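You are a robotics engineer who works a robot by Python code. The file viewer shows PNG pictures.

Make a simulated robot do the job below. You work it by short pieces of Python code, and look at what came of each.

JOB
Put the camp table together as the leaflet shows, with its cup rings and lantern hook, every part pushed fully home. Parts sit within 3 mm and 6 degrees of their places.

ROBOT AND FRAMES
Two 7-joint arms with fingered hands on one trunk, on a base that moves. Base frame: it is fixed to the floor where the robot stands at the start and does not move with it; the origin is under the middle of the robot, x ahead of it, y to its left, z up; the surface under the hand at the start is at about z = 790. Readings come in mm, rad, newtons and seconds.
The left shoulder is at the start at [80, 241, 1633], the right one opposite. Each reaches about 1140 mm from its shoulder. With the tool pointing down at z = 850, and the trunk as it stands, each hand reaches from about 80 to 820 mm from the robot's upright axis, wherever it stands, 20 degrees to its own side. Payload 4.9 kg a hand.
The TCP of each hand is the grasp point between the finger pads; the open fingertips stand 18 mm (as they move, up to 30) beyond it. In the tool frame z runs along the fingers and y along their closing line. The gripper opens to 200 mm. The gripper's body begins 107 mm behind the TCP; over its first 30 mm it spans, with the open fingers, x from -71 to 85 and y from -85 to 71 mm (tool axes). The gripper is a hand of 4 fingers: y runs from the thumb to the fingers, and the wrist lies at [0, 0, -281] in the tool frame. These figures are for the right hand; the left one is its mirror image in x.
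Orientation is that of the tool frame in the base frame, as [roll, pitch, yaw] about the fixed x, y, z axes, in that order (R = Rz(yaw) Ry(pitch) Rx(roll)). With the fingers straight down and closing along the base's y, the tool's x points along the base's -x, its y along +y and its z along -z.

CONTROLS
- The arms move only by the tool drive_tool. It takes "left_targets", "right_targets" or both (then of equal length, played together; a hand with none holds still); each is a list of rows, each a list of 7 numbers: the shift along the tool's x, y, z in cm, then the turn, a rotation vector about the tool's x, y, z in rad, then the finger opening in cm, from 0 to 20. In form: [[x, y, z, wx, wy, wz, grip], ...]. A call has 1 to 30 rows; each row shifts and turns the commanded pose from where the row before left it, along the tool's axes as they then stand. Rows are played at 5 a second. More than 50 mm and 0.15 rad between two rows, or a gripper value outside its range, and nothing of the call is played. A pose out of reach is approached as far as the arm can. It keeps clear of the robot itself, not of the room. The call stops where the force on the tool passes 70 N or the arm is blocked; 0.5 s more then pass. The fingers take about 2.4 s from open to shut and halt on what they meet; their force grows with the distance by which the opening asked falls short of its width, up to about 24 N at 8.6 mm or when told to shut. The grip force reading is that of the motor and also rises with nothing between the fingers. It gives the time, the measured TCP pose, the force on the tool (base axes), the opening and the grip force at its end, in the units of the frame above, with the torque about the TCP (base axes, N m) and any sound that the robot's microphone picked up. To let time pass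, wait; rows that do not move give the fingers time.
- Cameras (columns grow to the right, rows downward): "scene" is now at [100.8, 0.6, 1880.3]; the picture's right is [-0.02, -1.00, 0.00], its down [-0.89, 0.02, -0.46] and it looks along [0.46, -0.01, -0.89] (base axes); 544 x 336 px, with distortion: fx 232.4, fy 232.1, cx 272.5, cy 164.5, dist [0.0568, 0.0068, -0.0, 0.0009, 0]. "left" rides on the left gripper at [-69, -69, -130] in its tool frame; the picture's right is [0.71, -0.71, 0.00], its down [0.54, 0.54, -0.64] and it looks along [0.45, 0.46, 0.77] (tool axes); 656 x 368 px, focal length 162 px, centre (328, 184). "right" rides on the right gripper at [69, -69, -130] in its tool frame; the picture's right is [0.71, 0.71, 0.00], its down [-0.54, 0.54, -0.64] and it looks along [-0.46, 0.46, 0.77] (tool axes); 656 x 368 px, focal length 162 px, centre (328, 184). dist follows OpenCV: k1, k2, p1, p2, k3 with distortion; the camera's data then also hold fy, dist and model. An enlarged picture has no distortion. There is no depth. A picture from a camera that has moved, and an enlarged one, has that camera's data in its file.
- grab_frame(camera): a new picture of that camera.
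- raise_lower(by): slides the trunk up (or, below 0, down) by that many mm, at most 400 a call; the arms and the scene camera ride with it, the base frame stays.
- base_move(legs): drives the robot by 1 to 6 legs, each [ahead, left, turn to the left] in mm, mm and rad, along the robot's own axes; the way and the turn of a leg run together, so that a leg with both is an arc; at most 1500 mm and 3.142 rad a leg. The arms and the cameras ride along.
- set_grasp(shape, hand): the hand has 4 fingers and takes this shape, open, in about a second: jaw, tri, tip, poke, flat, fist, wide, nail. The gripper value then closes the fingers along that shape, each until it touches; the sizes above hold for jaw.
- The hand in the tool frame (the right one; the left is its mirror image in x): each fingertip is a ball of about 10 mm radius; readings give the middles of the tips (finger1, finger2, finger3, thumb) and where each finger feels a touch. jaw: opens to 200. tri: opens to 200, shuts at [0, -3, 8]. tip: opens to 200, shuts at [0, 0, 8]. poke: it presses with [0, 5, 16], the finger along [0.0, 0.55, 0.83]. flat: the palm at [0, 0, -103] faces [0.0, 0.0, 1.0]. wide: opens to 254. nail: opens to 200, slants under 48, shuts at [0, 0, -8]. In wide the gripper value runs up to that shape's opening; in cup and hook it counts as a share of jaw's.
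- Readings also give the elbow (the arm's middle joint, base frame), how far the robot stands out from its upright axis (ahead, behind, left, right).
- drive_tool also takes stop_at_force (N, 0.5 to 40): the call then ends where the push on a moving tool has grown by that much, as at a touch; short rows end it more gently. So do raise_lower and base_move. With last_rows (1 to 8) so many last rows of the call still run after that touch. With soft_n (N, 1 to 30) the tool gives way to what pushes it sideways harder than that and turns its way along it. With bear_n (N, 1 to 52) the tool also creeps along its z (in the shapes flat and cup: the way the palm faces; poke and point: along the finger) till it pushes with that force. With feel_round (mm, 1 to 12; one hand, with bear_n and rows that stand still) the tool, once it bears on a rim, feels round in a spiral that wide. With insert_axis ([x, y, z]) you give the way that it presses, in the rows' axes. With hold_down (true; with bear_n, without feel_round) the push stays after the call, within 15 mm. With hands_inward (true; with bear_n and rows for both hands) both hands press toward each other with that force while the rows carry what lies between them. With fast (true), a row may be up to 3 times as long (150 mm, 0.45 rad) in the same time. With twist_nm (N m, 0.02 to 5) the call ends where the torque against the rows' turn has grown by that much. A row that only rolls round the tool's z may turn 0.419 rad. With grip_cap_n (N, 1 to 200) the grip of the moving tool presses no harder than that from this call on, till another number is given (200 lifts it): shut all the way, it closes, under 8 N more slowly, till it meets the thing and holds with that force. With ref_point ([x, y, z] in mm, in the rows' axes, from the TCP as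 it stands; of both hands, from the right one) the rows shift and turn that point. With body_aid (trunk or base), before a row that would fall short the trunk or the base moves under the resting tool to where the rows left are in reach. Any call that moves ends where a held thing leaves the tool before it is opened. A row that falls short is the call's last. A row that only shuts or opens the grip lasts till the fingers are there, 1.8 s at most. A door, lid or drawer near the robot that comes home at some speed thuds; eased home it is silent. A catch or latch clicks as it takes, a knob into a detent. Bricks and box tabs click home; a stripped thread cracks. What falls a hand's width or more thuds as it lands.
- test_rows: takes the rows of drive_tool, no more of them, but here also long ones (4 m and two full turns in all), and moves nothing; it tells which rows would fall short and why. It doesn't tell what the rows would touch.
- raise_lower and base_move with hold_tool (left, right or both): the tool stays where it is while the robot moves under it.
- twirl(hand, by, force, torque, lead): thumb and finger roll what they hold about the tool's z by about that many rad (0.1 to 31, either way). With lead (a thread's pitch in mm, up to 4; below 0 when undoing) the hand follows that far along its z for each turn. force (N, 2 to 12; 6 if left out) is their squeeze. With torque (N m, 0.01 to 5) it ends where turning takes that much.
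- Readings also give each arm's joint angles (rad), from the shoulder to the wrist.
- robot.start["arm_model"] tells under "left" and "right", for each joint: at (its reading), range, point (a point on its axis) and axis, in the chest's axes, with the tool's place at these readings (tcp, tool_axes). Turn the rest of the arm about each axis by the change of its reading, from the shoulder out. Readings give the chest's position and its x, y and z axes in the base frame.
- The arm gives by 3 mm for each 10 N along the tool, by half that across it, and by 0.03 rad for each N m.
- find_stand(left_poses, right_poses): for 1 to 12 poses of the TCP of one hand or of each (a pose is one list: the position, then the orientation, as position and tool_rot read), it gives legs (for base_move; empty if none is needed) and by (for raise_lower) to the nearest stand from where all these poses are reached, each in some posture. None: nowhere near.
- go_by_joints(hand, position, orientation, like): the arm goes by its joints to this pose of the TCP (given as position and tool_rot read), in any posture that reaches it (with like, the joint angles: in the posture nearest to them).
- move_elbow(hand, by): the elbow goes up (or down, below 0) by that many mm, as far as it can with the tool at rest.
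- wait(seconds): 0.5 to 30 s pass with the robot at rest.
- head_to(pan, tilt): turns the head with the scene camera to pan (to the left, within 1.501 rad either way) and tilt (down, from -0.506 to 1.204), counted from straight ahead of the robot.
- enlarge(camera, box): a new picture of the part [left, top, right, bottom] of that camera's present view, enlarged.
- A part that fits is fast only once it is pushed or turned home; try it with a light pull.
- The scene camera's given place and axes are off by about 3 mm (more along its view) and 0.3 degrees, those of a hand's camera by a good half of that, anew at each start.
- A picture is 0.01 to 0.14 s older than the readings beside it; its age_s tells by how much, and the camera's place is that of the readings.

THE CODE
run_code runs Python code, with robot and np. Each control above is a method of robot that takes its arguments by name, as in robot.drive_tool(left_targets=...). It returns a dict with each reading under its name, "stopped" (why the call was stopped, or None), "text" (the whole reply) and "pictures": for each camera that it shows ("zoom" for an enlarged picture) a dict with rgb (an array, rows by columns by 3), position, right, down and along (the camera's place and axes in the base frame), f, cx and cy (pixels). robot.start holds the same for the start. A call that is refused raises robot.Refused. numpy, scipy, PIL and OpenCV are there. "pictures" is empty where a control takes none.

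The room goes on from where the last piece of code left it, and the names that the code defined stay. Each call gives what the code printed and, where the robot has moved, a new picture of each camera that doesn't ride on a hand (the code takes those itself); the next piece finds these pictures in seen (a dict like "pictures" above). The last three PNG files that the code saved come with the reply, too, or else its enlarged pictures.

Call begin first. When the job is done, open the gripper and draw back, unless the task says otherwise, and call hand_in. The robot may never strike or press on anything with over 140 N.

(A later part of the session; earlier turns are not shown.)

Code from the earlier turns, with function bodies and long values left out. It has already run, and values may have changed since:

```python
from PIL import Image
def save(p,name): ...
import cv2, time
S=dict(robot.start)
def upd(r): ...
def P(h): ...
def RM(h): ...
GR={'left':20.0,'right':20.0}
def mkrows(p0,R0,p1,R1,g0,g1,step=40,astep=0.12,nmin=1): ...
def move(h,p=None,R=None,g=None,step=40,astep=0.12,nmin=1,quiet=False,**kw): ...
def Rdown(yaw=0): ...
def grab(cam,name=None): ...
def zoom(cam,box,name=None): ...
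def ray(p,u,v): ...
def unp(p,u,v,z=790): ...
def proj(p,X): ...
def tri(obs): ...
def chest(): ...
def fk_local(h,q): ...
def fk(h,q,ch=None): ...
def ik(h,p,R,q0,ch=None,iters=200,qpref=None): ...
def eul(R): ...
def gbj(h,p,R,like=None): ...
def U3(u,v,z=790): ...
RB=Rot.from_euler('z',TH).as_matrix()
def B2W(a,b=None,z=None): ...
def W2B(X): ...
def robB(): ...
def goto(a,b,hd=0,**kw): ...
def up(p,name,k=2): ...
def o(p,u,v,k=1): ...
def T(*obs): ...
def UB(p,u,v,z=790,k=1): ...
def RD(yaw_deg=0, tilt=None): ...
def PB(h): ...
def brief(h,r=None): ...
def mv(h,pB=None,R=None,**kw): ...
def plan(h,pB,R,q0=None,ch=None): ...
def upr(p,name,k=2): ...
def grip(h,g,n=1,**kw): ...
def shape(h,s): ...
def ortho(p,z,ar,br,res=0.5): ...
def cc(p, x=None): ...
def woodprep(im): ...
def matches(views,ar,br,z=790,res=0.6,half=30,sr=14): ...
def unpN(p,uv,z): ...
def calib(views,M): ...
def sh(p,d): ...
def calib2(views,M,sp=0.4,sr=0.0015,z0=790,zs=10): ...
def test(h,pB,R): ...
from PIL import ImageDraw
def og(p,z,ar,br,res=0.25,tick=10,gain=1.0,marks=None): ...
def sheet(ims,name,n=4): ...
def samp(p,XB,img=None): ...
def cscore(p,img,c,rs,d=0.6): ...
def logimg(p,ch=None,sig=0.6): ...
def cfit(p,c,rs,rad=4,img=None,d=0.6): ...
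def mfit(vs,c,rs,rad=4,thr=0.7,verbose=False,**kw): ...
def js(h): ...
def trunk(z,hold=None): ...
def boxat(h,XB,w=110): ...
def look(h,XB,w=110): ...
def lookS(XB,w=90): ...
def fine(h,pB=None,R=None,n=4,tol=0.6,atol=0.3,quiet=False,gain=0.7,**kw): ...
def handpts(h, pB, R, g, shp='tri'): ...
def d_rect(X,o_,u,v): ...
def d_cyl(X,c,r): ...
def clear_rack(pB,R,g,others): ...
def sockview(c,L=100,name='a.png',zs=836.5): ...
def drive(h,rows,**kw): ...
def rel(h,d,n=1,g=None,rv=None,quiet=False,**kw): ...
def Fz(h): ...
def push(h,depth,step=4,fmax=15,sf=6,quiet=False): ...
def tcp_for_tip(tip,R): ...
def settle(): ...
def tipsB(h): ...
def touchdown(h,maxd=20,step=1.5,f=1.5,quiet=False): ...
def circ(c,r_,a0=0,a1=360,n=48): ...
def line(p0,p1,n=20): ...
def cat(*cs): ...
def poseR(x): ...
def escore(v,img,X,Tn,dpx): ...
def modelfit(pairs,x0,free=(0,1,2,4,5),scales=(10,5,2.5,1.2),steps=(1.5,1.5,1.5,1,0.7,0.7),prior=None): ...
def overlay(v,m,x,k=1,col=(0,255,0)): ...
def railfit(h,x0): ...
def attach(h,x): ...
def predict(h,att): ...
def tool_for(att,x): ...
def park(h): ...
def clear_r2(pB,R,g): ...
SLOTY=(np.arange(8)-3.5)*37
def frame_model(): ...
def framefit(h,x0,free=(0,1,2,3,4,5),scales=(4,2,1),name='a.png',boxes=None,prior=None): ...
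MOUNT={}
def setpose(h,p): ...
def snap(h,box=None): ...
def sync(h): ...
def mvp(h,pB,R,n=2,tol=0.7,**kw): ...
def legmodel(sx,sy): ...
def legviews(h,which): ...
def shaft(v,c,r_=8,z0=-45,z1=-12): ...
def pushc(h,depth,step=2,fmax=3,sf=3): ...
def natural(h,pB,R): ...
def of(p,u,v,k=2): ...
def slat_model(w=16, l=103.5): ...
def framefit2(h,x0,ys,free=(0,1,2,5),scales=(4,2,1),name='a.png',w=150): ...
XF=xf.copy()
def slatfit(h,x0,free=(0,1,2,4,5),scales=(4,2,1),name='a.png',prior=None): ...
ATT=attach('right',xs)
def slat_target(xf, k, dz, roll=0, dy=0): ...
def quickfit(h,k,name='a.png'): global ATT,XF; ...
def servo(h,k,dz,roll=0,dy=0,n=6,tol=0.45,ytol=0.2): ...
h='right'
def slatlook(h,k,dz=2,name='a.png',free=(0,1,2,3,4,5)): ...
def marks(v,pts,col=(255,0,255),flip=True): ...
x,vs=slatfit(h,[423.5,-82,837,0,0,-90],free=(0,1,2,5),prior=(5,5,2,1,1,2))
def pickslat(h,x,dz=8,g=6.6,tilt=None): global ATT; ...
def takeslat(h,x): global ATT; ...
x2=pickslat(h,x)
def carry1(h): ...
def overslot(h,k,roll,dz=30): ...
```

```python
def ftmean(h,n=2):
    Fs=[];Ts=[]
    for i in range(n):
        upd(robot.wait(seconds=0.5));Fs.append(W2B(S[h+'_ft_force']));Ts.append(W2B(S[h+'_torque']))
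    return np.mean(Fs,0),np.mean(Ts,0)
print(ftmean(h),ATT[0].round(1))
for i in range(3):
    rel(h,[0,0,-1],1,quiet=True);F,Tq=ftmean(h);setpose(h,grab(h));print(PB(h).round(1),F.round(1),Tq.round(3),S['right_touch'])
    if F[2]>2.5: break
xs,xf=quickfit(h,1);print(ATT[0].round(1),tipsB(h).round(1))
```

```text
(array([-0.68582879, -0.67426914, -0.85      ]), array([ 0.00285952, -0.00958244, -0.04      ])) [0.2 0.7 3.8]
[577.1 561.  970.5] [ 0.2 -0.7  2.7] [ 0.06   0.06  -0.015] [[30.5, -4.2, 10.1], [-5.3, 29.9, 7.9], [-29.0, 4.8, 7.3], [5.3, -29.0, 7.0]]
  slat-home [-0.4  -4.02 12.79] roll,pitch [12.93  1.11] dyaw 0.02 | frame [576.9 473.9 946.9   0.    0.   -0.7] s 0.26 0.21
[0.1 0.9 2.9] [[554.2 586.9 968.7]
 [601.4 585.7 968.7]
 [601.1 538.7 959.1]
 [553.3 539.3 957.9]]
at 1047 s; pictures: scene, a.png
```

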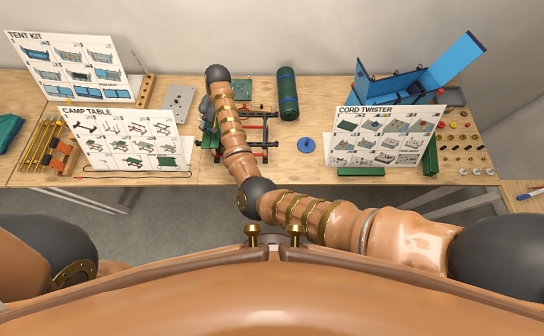

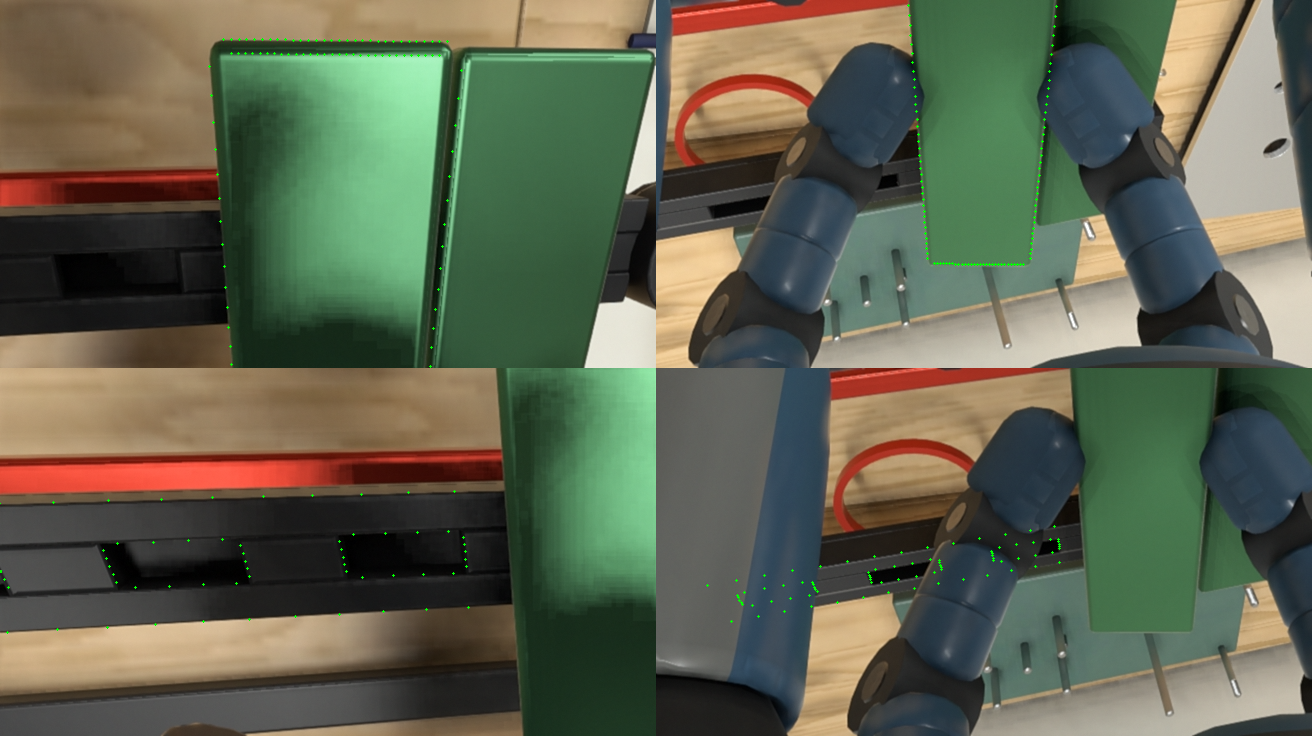

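```python
rel(h,[0,0,1.0],1)
brief('left');js('left')
L='left'
mv(L,[200,900,900],RD(-60));mv(L,[300,720,860],RD(-75));mv(L,[310,650,822],RD(-75));js(L);sync(L)
upr(snap(L),'b.png',2)
v=look(L,np.array([495,565,955.]),110);upr(v,'a.png',2);print(W2B(v['position']))
```

```text
right B [576.5 560.8 969.4] yaw,tb,ta [-45.75  -1.44  12.95] F [0.1 0.1 1.9] T [ 0.01 -0.01  0.02] w 51.9 gf 9.3 stop None
left B [  46.7 1014.8  921.5] yaw,tb,ta [-44.95   0.23   0.1 ] F [ 0.  -0.5  0. ] T [ 0.03 -0.02  0.02] w 29.8 gf 0.0 stop None
left [-0.12, -0.209, 1.45, 1.901, 0.213, -1.866, -0.468] elbow [ -72.  620. 1121.]
left B [200.7 898.5 899.8] yaw,tb,ta [-59.91   0.03  -0.02] F [1.  0.7 0.4] T [ 0.   -0.01 -0.02] w 29.8 gf 0.1 stop None
left B [296.9 717.7 859.3] yaw,tb,ta [-74.98   0.11   0.27] F [ 0.1 -0.4 -0.2] T [ 0.02 -0.02 -0.02] w 29.8 gf 0.1 stop None
left B [308.2 651.2 822.4] yaw,tb,ta [-74.81  -0.1   -0.27] F [-0.7 -0.   0.6] T [-0.01 -0.01 -0.02] w 29.8 gf 0.0 stop None
left [-0.201, -0.363, 0.326, 1.958, 0.117, -1.609, 0.173] elbow [-107.  608. 1128.]
[262.27902695 566.35153698 951.94474871]
at 1053 s; pictures: scene, b.png, a.png
```

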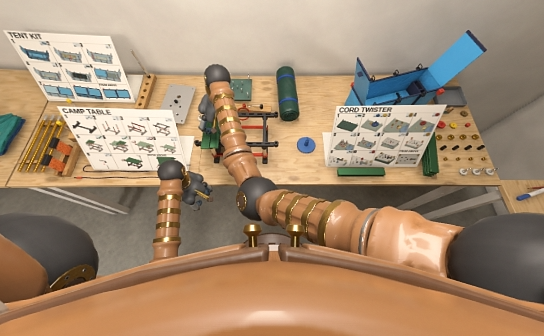

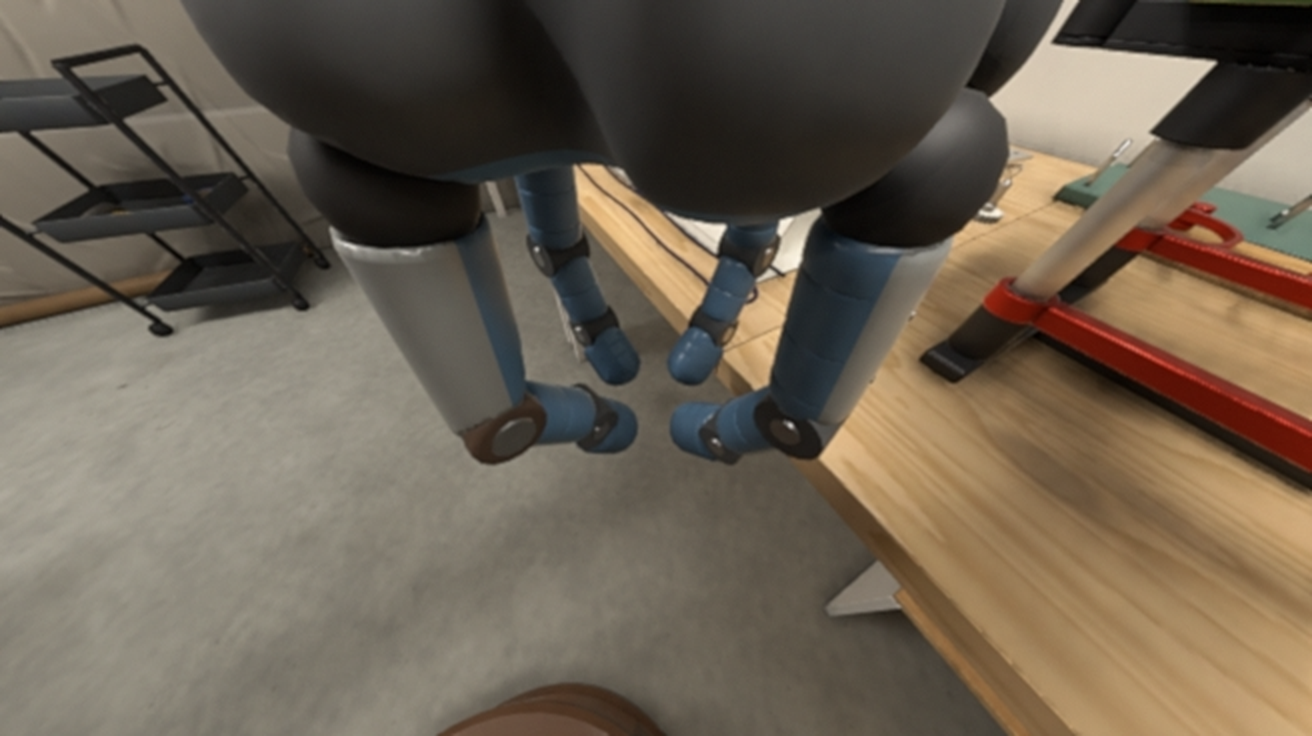

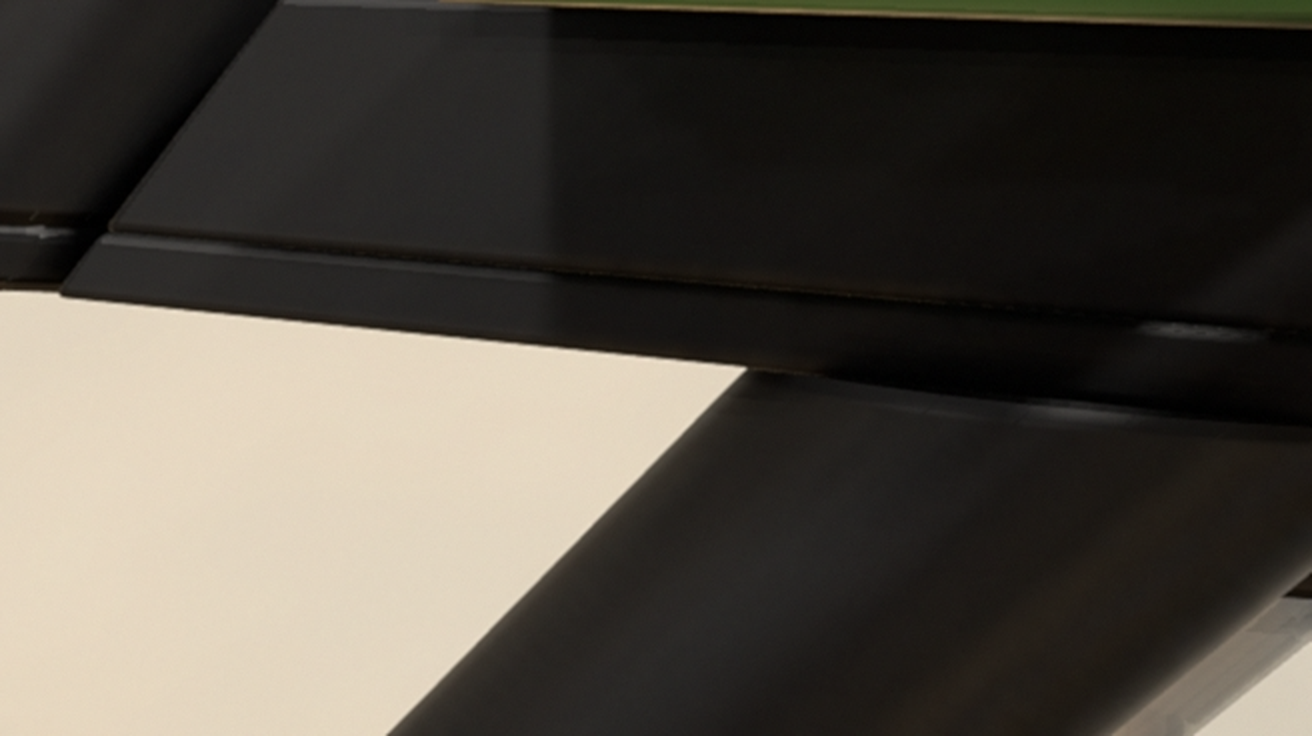

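```python
def camplace(h,cB,R): return np.array(cB,float)-RB.T@R@MOUNT[h][0]
R=RD(-80,(0,-25));pt=camplace(L,[275,566,950],R);print(pt)
mv(L,pt,R);sync(L)
upr(snap(L),'b.png',2)
v=look(L,np.array([495,565,955.]),110);upr(v,'a.png',2);print(W2B(v['position']))
```

```text
[380.34581734 645.84882119 856.6393697 ]
left B [381.2 648.8 857.5] yaw,tb,ta [-80.03 -24.8    0.16] F [ 0.4 -0.1  0.4] T [-0.03  0.    0.  ] w 29.8 gf 0.1 stop None
[278.16951594 567.03955814 950.92835612]
at 1055 s; pictures: scene, b.png, a.png
```

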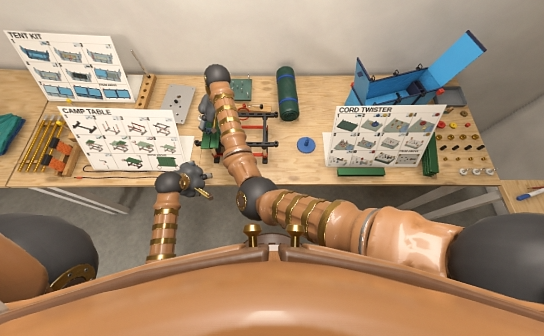

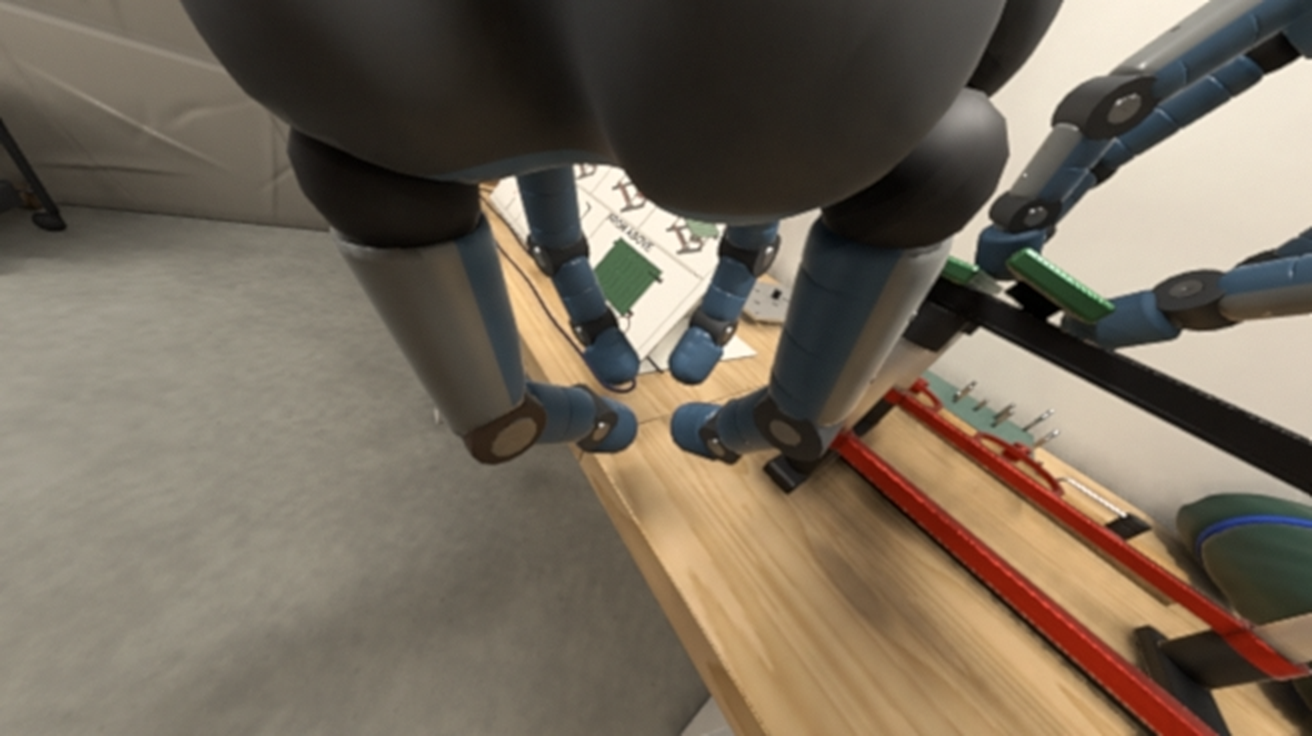

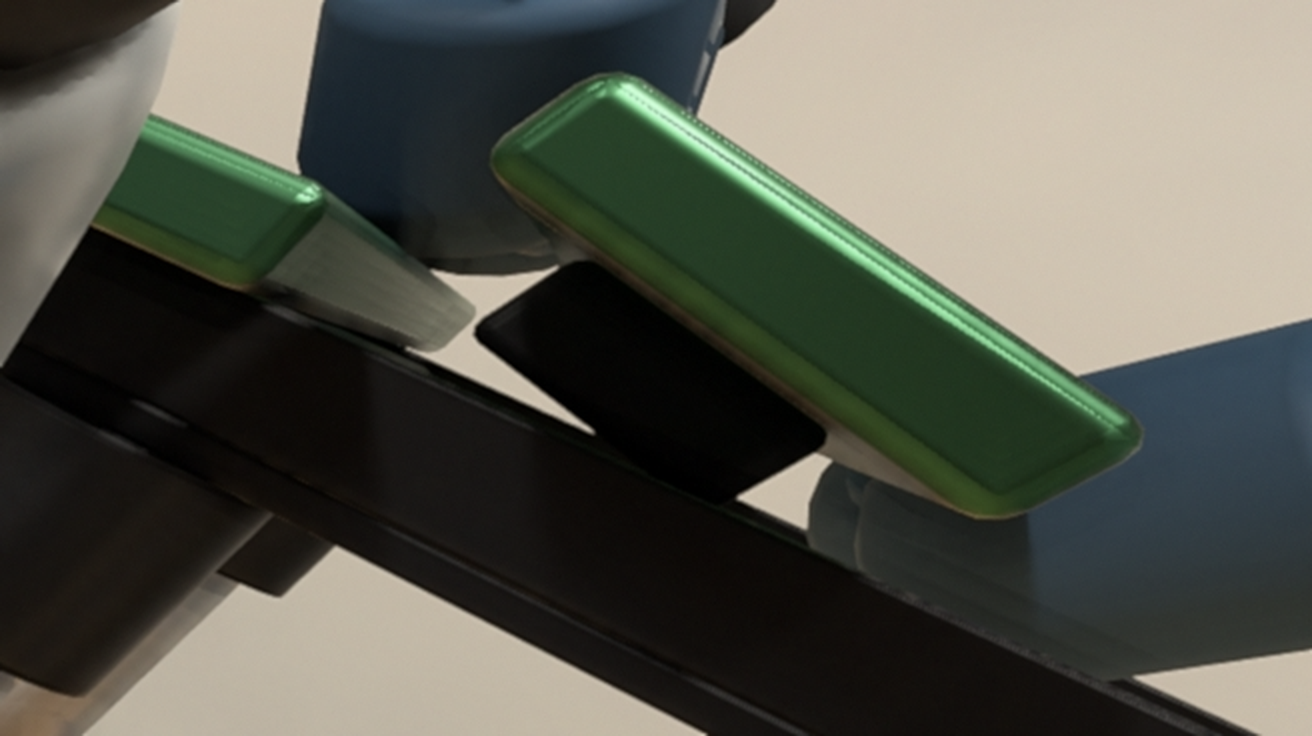

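```python
def fg(p,a,br,zr,res=0.1,tick=5,gain=1.6,lines=None):
    nz=int((zr[1]-zr[0])/res);nb=int((br[1]-br[0])/res)
    zz=zr[1]-res*np.arange(nz);bb=br[1]-res*np.arange(nb)
    Zg,Bg=np.meshgrid(zz,bb,indexing='ij')
    X=B2W(np.stack([np.full(Zg.size,a),Bg.ravel(),Zg.ravel()],1))
    uv=proj(p,X).astype(np.float32).reshape(nz,nb,2)
    im=cv2.remap(np.ascontiguousarray(p['rgb']),uv[...,0],uv[...,1],cv2.INTER_CUBIC)
    im=(255*(im/255.)**(1/gain)).astype(np.uint8)
    I=Image.fromarray(im);d=ImageDraw.Draw(I)
    for z in np.arange(np.ceil(zr[0]/tick)*tick,zr[1],tick):
        y=(zr[1]-z)/res;d.line([0,y,8,y],fill=(0,0,255));d.text((10,y-5),'%g'%z,fill=(0,0,255))
    for b in np.arange(np.ceil(br[0]/tick)*tick,br[1],tick):
        x=(br[1]-b)/res;d.line([x,0,x,8],fill=(0,0,255));d.text((x-9,10),'%g'%b,fill=(0,0,255))
    for l in lines or []: d.line([(br[1]-l[0])/res,(zr[1]-l[1])/res,(br[1]-l[2])/res,(zr[1]-l[3])/res],fill=(255,0,255))
    return np.array(I)
R=RD(-68,(0,-22));mv(L,camplace(L,[285,566,949],R),R);sync(L)
v=look(L,np.array([495,572,953.]),150);print(W2B(v['position']))
sheet([fg(v,472,(535,625),(935,975),res=0.075),fg(v,499,(535,625),(935,975),res=0.075)],'a.png',1)
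```

```text
left B [366.7 656.8 843.1] yaw,tb,ta [-67.71 -22.02  -0.08] F [ 0.2  0.6 -0.5] T [-0.    0.01 -0.04] w 29.8 gf 0.1 stop None
[285.19088866 567.65696016 949.7625522 ]
at 1056 s; pictures: scene, a.png
```

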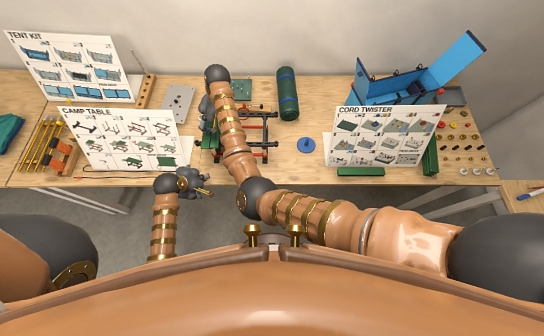

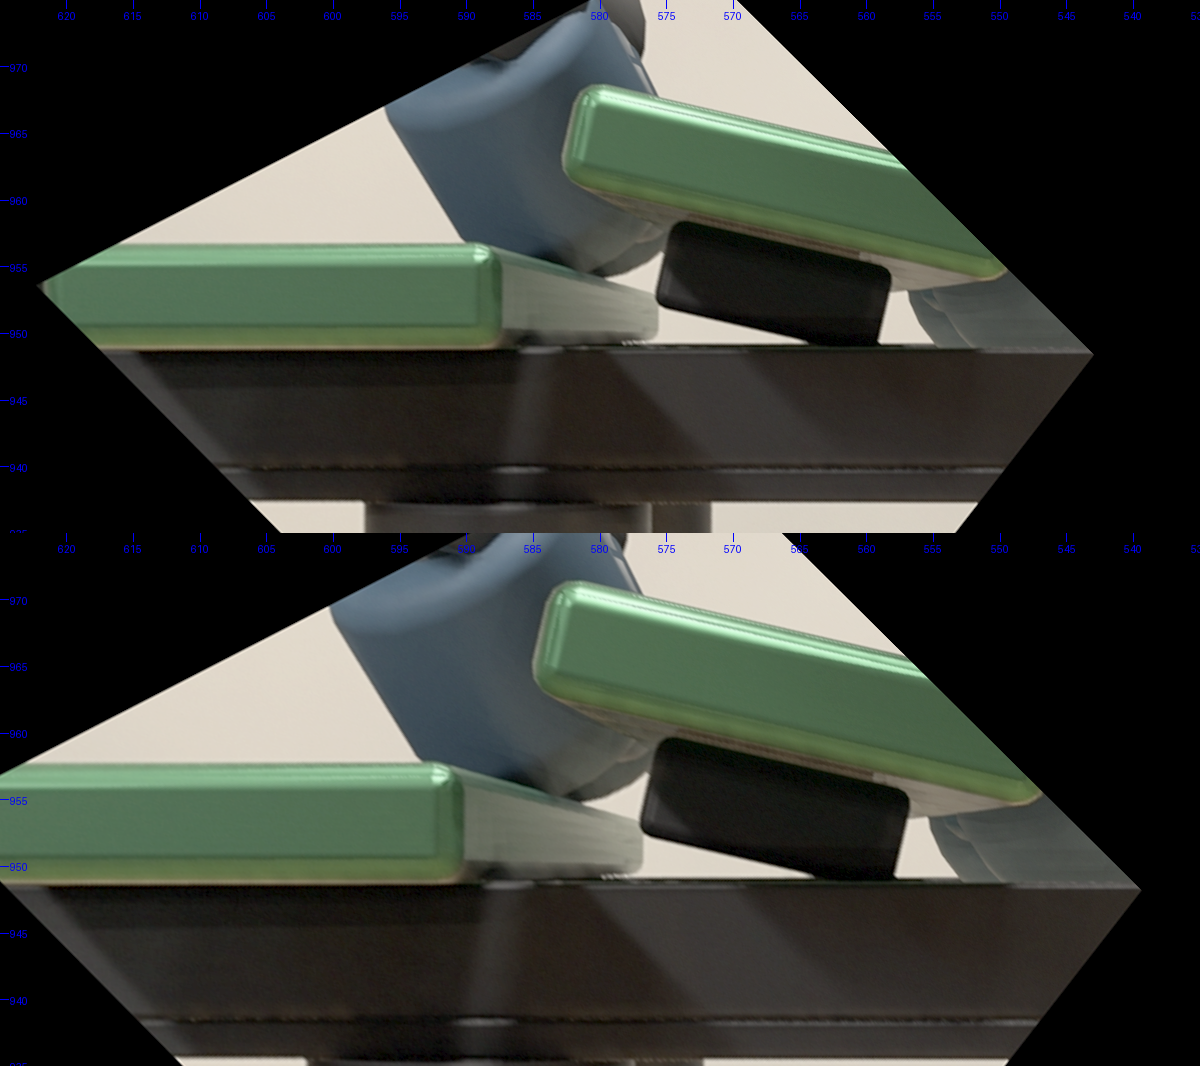

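```python
def fview(name='a.png',k=1,ims=None,w=150):
    bc=XF[1]+SLOTY[::-1][k]+2
    v=look(L,np.array([495,bc+2,953.]),w)
    return fg(v,499,(bc-40,bc+45),(935,975),res=0.075)
grip(h,6.4,4);brief(h);i1=fview()
rel(h,[0,0,12],2);i2=fview()
sheet([i1,i2],'a.png',1)
```

```text
right B [576.9 561.  969.5] yaw,tb,ta [-45.75  -1.44  12.95] F [ 0.3  0.1 -0.1] T [-0.01  0.03 -0.02] w 63.4 gf 0.0 stop None
right B [576.1 561.1 981. ] yaw,tb,ta [-45.73  -1.51  12.87] F [-0.   0.1 -0.1] T [-0.01 -0.01  0.01] w 64.1 gf 0.1 stop None
at 1059 s; pictures: scene, a.png
```

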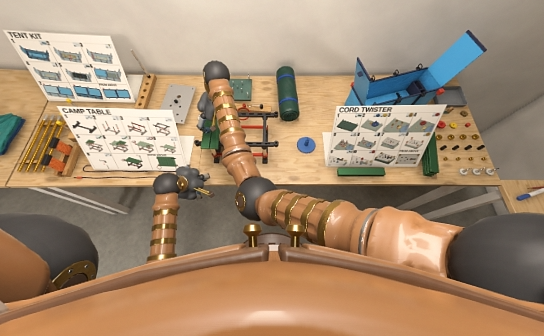

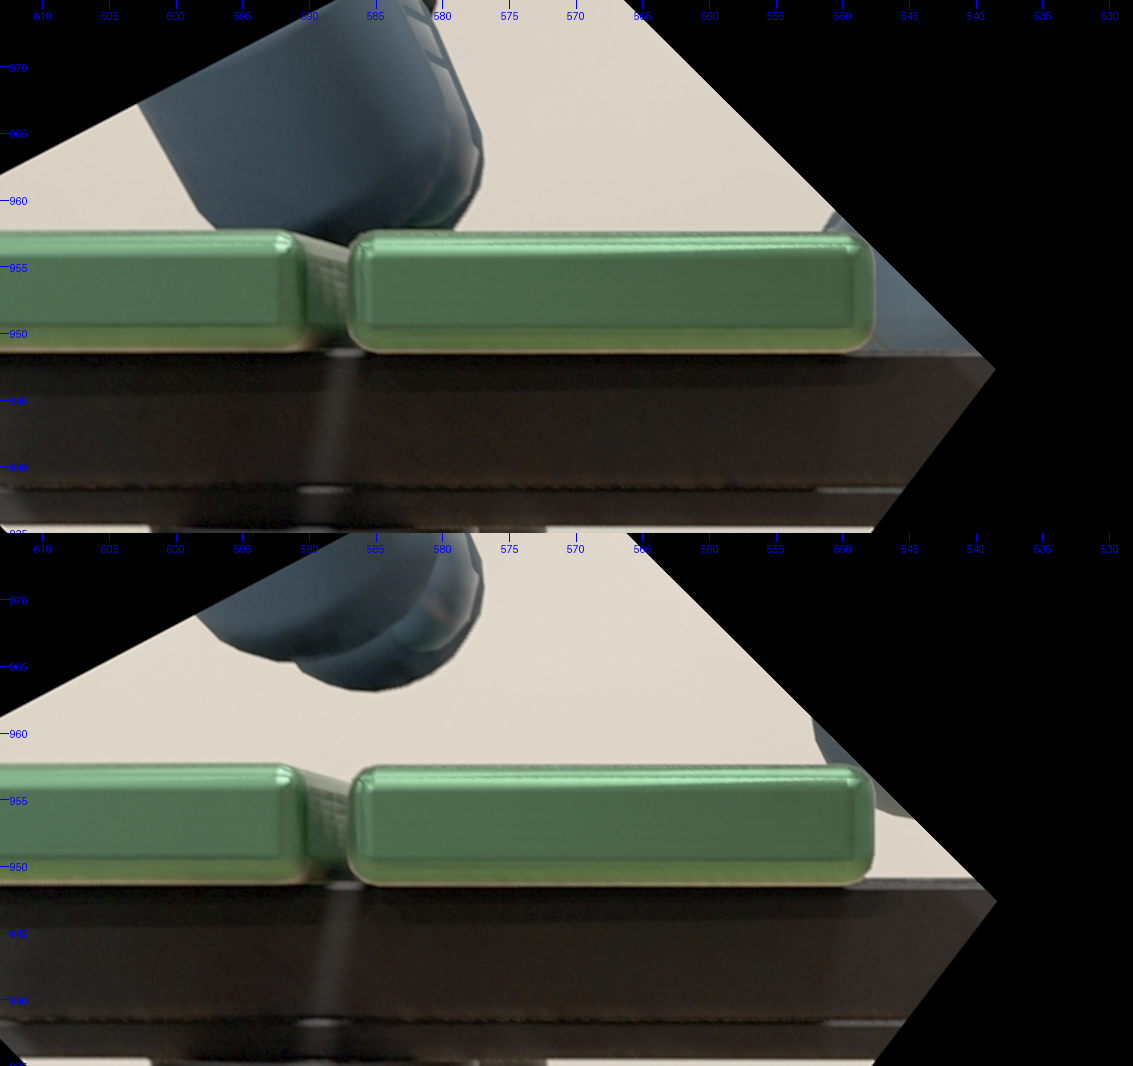

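```python
def pressslat(h,k,x=0):
    c=slat_target(XF,k,0)[:3]+poseR(XF)@[x,0,0]
    mv(h,[c[0],c[1]-3,max(PB(h)[2],992)],RD(-45.8),quiet=True,stop_at_force=4)
    if GR[h]>0.6: grip(h,0.5,3,grip_cap_n=200)
    mvp(h,[c[0],c[1]-1,980],RD(-45.8),n=1,stop_at_force=4)
    heard=[]
    for i in range(8):
        r=rel(h,[0,0,-1.5],2,quiet=True);setpose(h,grab(h))
        if r.get('heard'): heard.append(r['heard'])
        print('  z',PB(h).round(1),'F',W2B(S[h+'_ft_force']).round(1))
        if Fz(h)>6.5 or r['stopped']: break
    rel(h,[0,0,22],1,quiet=True)
    return heard
print(pressslat(h,1));sheet([fview()],'a.png',1)
```

```text
right B [577.  563.5 978.8] yaw,tb,ta [-45.89   0.15  -0.43] F [ 0.1 -0.3  0.7] T [-0.02 -0.02  0.02] w 7.6 gf 0.0 stop None
  z [577.6 563.  980.3] F [-0.8 -0.2  0.5]
  z [577.3 562.4 977.4] F [ 0.1 -0.2  0.2]
  z [578.1 561.6 976.2] F [ 0.6  0.5 -0.2]
  >> heard: snap
  z [577.9 563.6 975.2] F [-0.5  0.4  0.4]
  z [578.  563.9 974.7] F [ 0.1 -0.3  4.1]
  z [577.9 564.8 975.8] F [-2.2 -0.9  6.9]
['snap']
at 1069 s; pictures: scene, a.png
```

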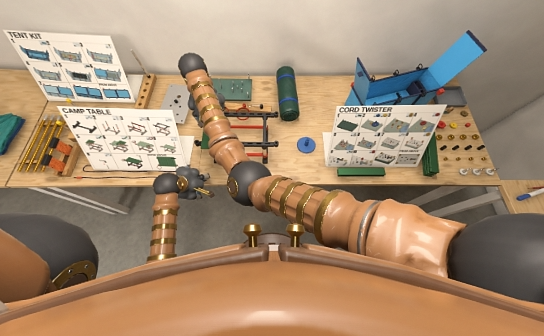

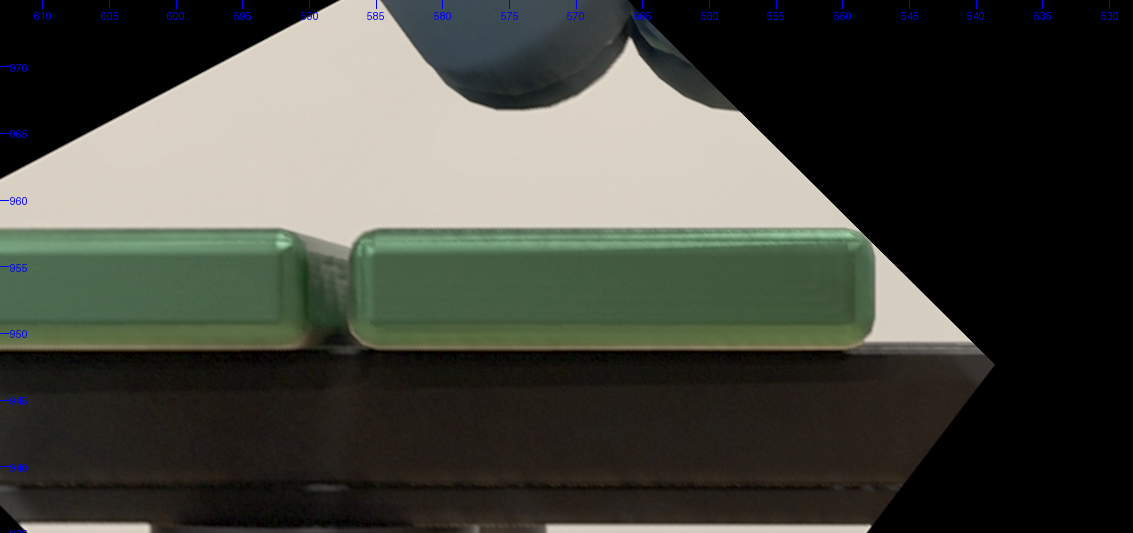

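```python
def tostack1(h,b=-82,z=880):
    grip(h,6.4,2)
    mv(h,[540,400,1020],RD(-60),quiet=True);mv(h,[440,230,1000],RD(-100),quiet=True);mv(h,[405,110,910],RD(-135),quiet=True);mvp(h,[415,b,z],RD(-135),n=1)
tostack1(h,z=872);js(h)
x,vs=slatfit(h,[423.5,-82,821,0,0,-90],free=(0,1,2,5),prior=(5,5,2,1,1,2));upr(snap(h),'b.png',2)
```

```text
right B [413.3 -81.7 872.8] yaw,tb,ta [-135.11   -0.28   -0.26] F [ 0.3 -0.  -0.1] T [0.02 0.03 0.  ] w 62.4 gf 0.3 stop None
right [-1.115, 0.377, 1.841, 1.812, -0.363, -1.691, -0.014] elbow [ 111.  208. 1141.]
slat [422.85 -82.33 821.15   0.     0.   -90.17] 0.29 rel [  9.5  -0.7 -51.7]
at 1078 s; pictures: scene, a.png, b.png
```

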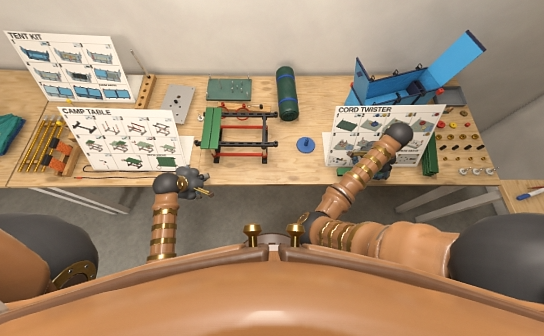

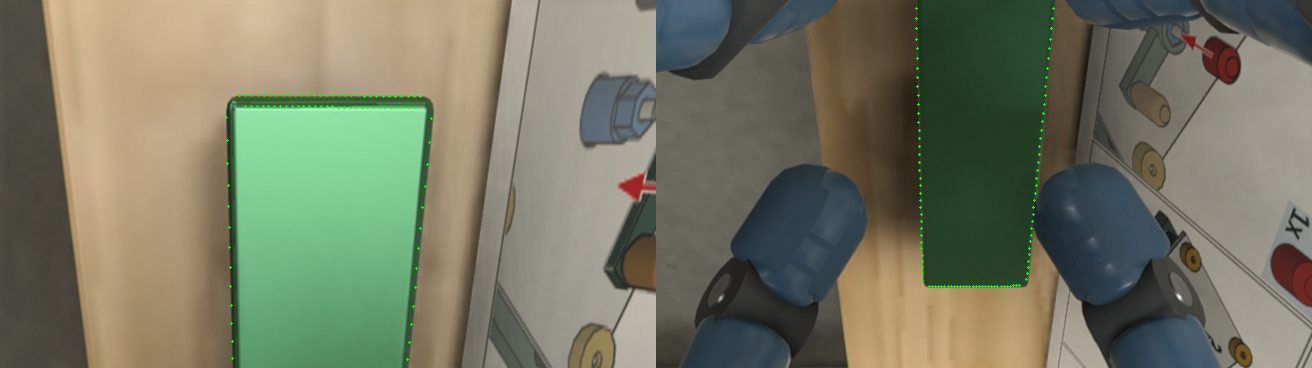

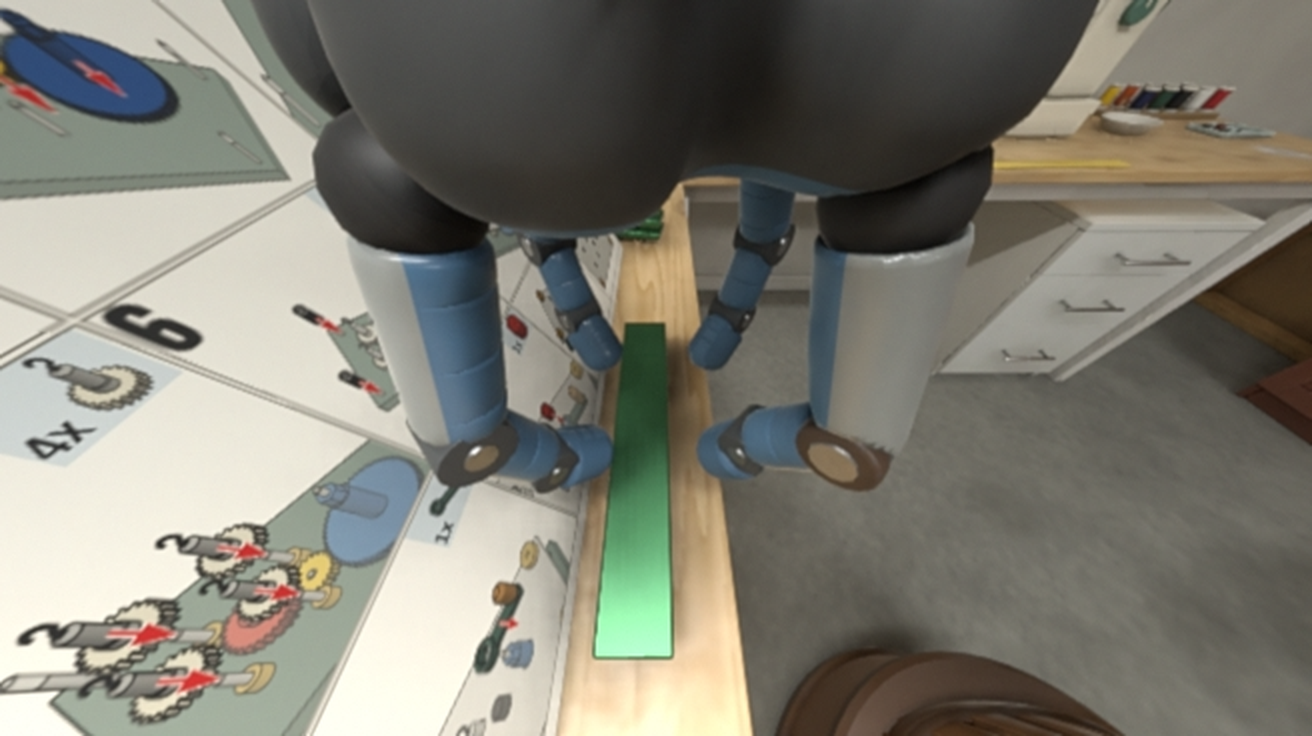

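```python
x[2]=821
x2=pickslat(h,x,dz=8.5,g=6.3)
if x2 is not None and np.linalg.norm((x2[:2]-PB(h)[:2]))<1.8: xs=takeslat(h,x2)
```

```text
right B [422.6 -82.7 848. ] yaw,tb,ta [-135.14   -0.1     0.27] F [ 0.5 -0.2  0.2] T [-0.01 -0.    0.02] w 62.2 gf 0.0 stop None
slat [423.17 -82.52 821.     0.     0.   -90.05] 0.287 rel [  0.6   0.2 -27. ]
right B [422.7 -83.6 830.2] yaw,tb,ta [-135.17    0.01   -0.33] F [ 0.6 -0.2  0.1] T [-0.    0.01 -0.02] w 62.2 gf 0.0 stop None
slat [423.72 -83.22 821.     0.     0.   -90.11] 0.28 rel [ 1.   0.4 -9.2]
right B [420.8 -82.6 829.8] yaw,tb,ta [-135.14   -0.15   -0.23] F [-0.5  0.   0.2] T [ 0.02 -0.03  0.02] w 52.4 gf 8.5 stop None
[[ 447.   -60.2  822.5]
 [ 445.9 -106.5  822.8]
 [ 396.2 -106.   823.2]
 [ 397.   -59.4  822.4]]
right B [419.2 -83.6 845.8] yaw,tb,ta [-135.14   -0.06   -0.15] F [-0.3  0.7  0.2] T [-0.   -0.03  0.  ] w 52.2 gf 8.9 stop None
slat [421.63 -84.72 837.96   0.07   0.03 -90.  ] 0.296 rel [ 0.8 -0.6 -8.3]
at 1089 s; pictures: scene, a.png
```

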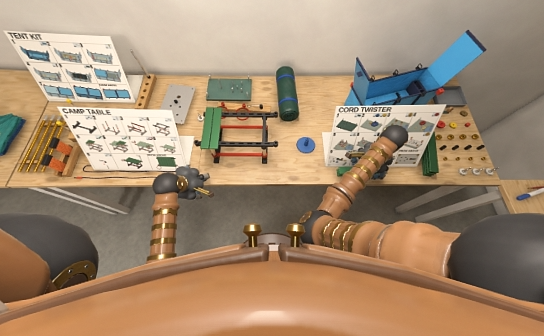

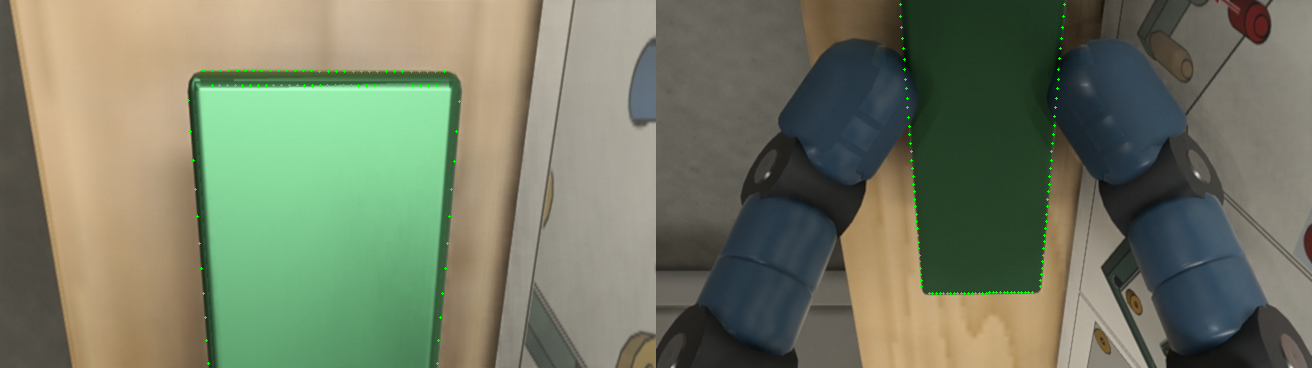

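```python
def lcam(k):
    R=RD(-68,(0,-22));mv(L,camplace(L,[285,XF[1]+SLOTY[::-1][k],949],R),R,quiet=True);sync(L)
carry1(h);js(h);overslot(h,2,11);js(h);lcam(2)
xs,xf=servo(h,2,12,11,-2.4,tol=0.6,ytol=0.3,n=5)
sheet([fview(k=2)],'b.png',1)
```

```text
right [-1.419, 0.707, 1.595, 1.92, -0.731, -1.817, -0.41] elbow [  93.  370. 1220.]
right B [577.4 527.7 992.2] yaw,tb,ta [-45.91  -0.4   11.02] F [-0.5  0.6  0.3] T [-0.02  0.03  0.01] w 52.1 gf 9.3 stop None
right [-1.234, 0.881, 1.26, 1.265, -0.632, -1.578, -0.681] elbow [ 162.  404. 1283.]
  slat-home [ 1.4  -0.75 30.53] roll,pitch [11.02  0.69] dyaw -0.07 | frame [576.6 474.4 945.3   0.    0.   -0.9] s 0.23 0.23
  slat-home [ 0.07 -2.41 12.97] roll,pitch [10.88  0.8 ] dyaw 0.01 | frame [577.  473.8 946.2   0.    0.   -0.8] s 0.24 0.22
  slat-home [ 0.57 -2.93 13.17] roll,pitch [10.85  0.64] dyaw 0.21 | frame [577.9 472.9 946.2   0.    0.   -0.9] s 0.25 0.22
  slat-home [-0.12 -2.12 12.57] roll,pitch [11.04  0.06] dyaw 0.11 | frame [577.  472.6 946.6   0.    0.   -0.7] s 0.26 0.22
at 1104 s; pictures: scene, a.png, b.png
```

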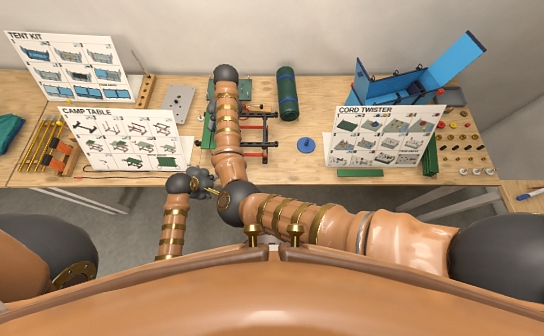

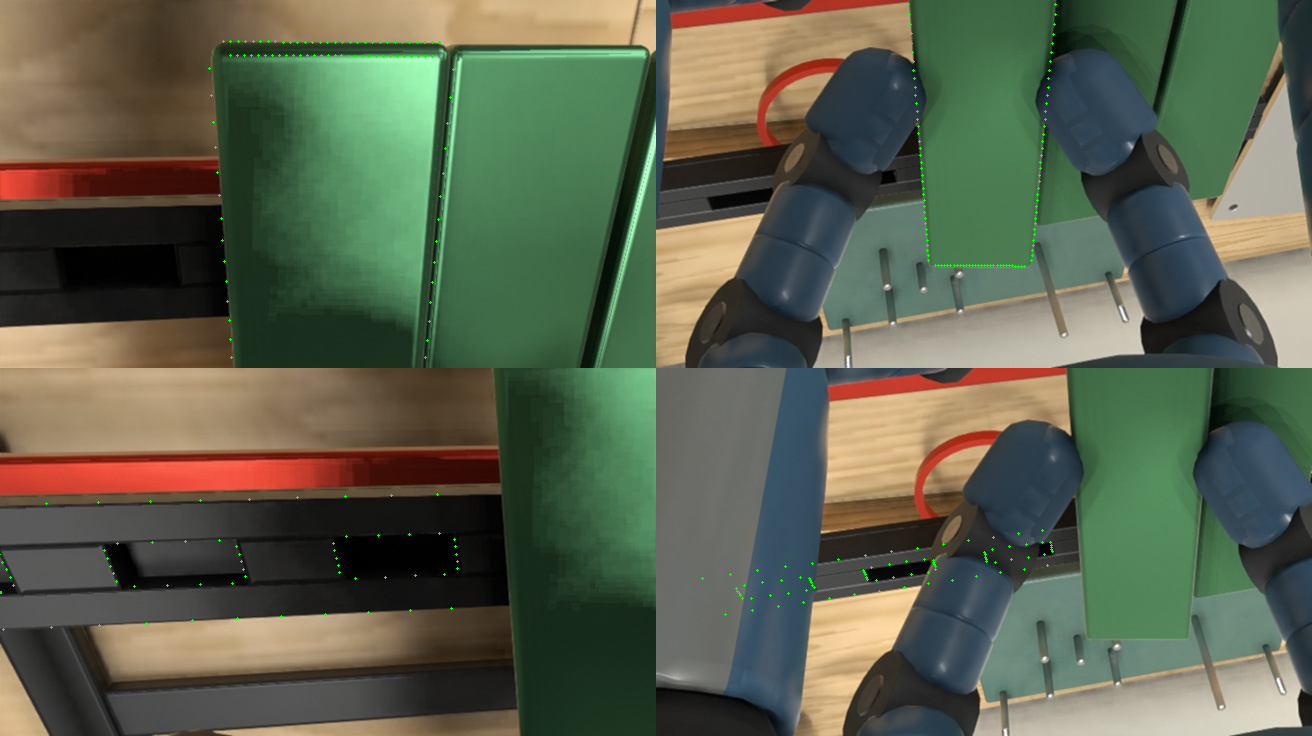

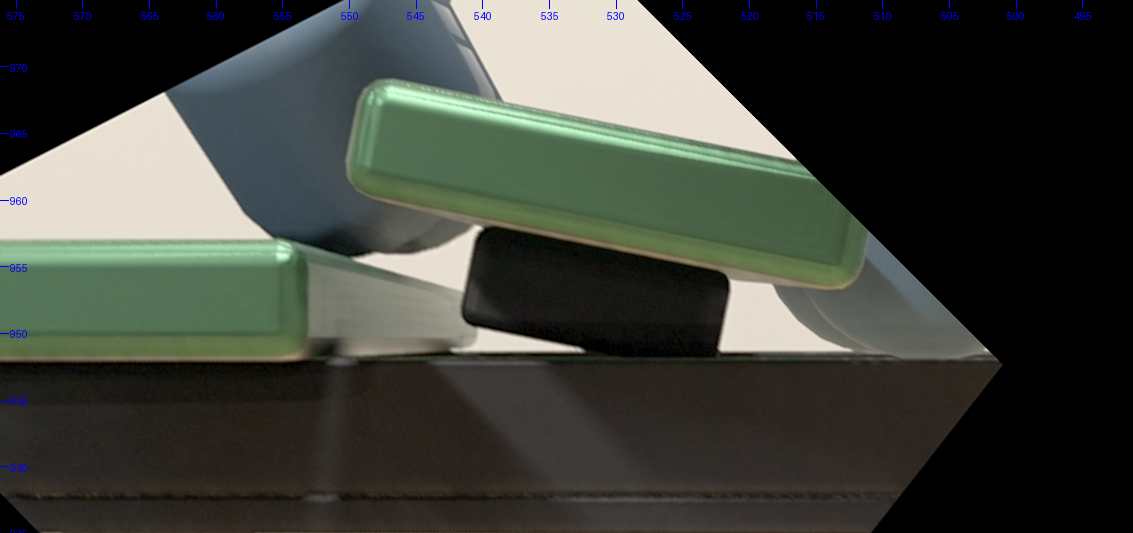

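```python
rel(h,[0,-1.3,-0.8],1,stop_at_force=3);sync(h);brief(h)
sheet([fview(k=2)],'b.png',1)
```

```text
right B [576.9 523.9 972.5] yaw,tb,ta [-45.7   -1.92  11.09] F [-0.3 -0.9 -0.2] T [ 0.03 -0.    0.  ] w 52.1 gf 8.7 stop None
right B [576.5 522.9 972.5] yaw,tb,ta [-45.68  -1.97  11.05] F [-0.4 -0.8 -0.1] T [ 0.02  0.01 -0.01] w 52.1 gf 8.5 stop None
at 1105 s; pictures: scene, b.png
```

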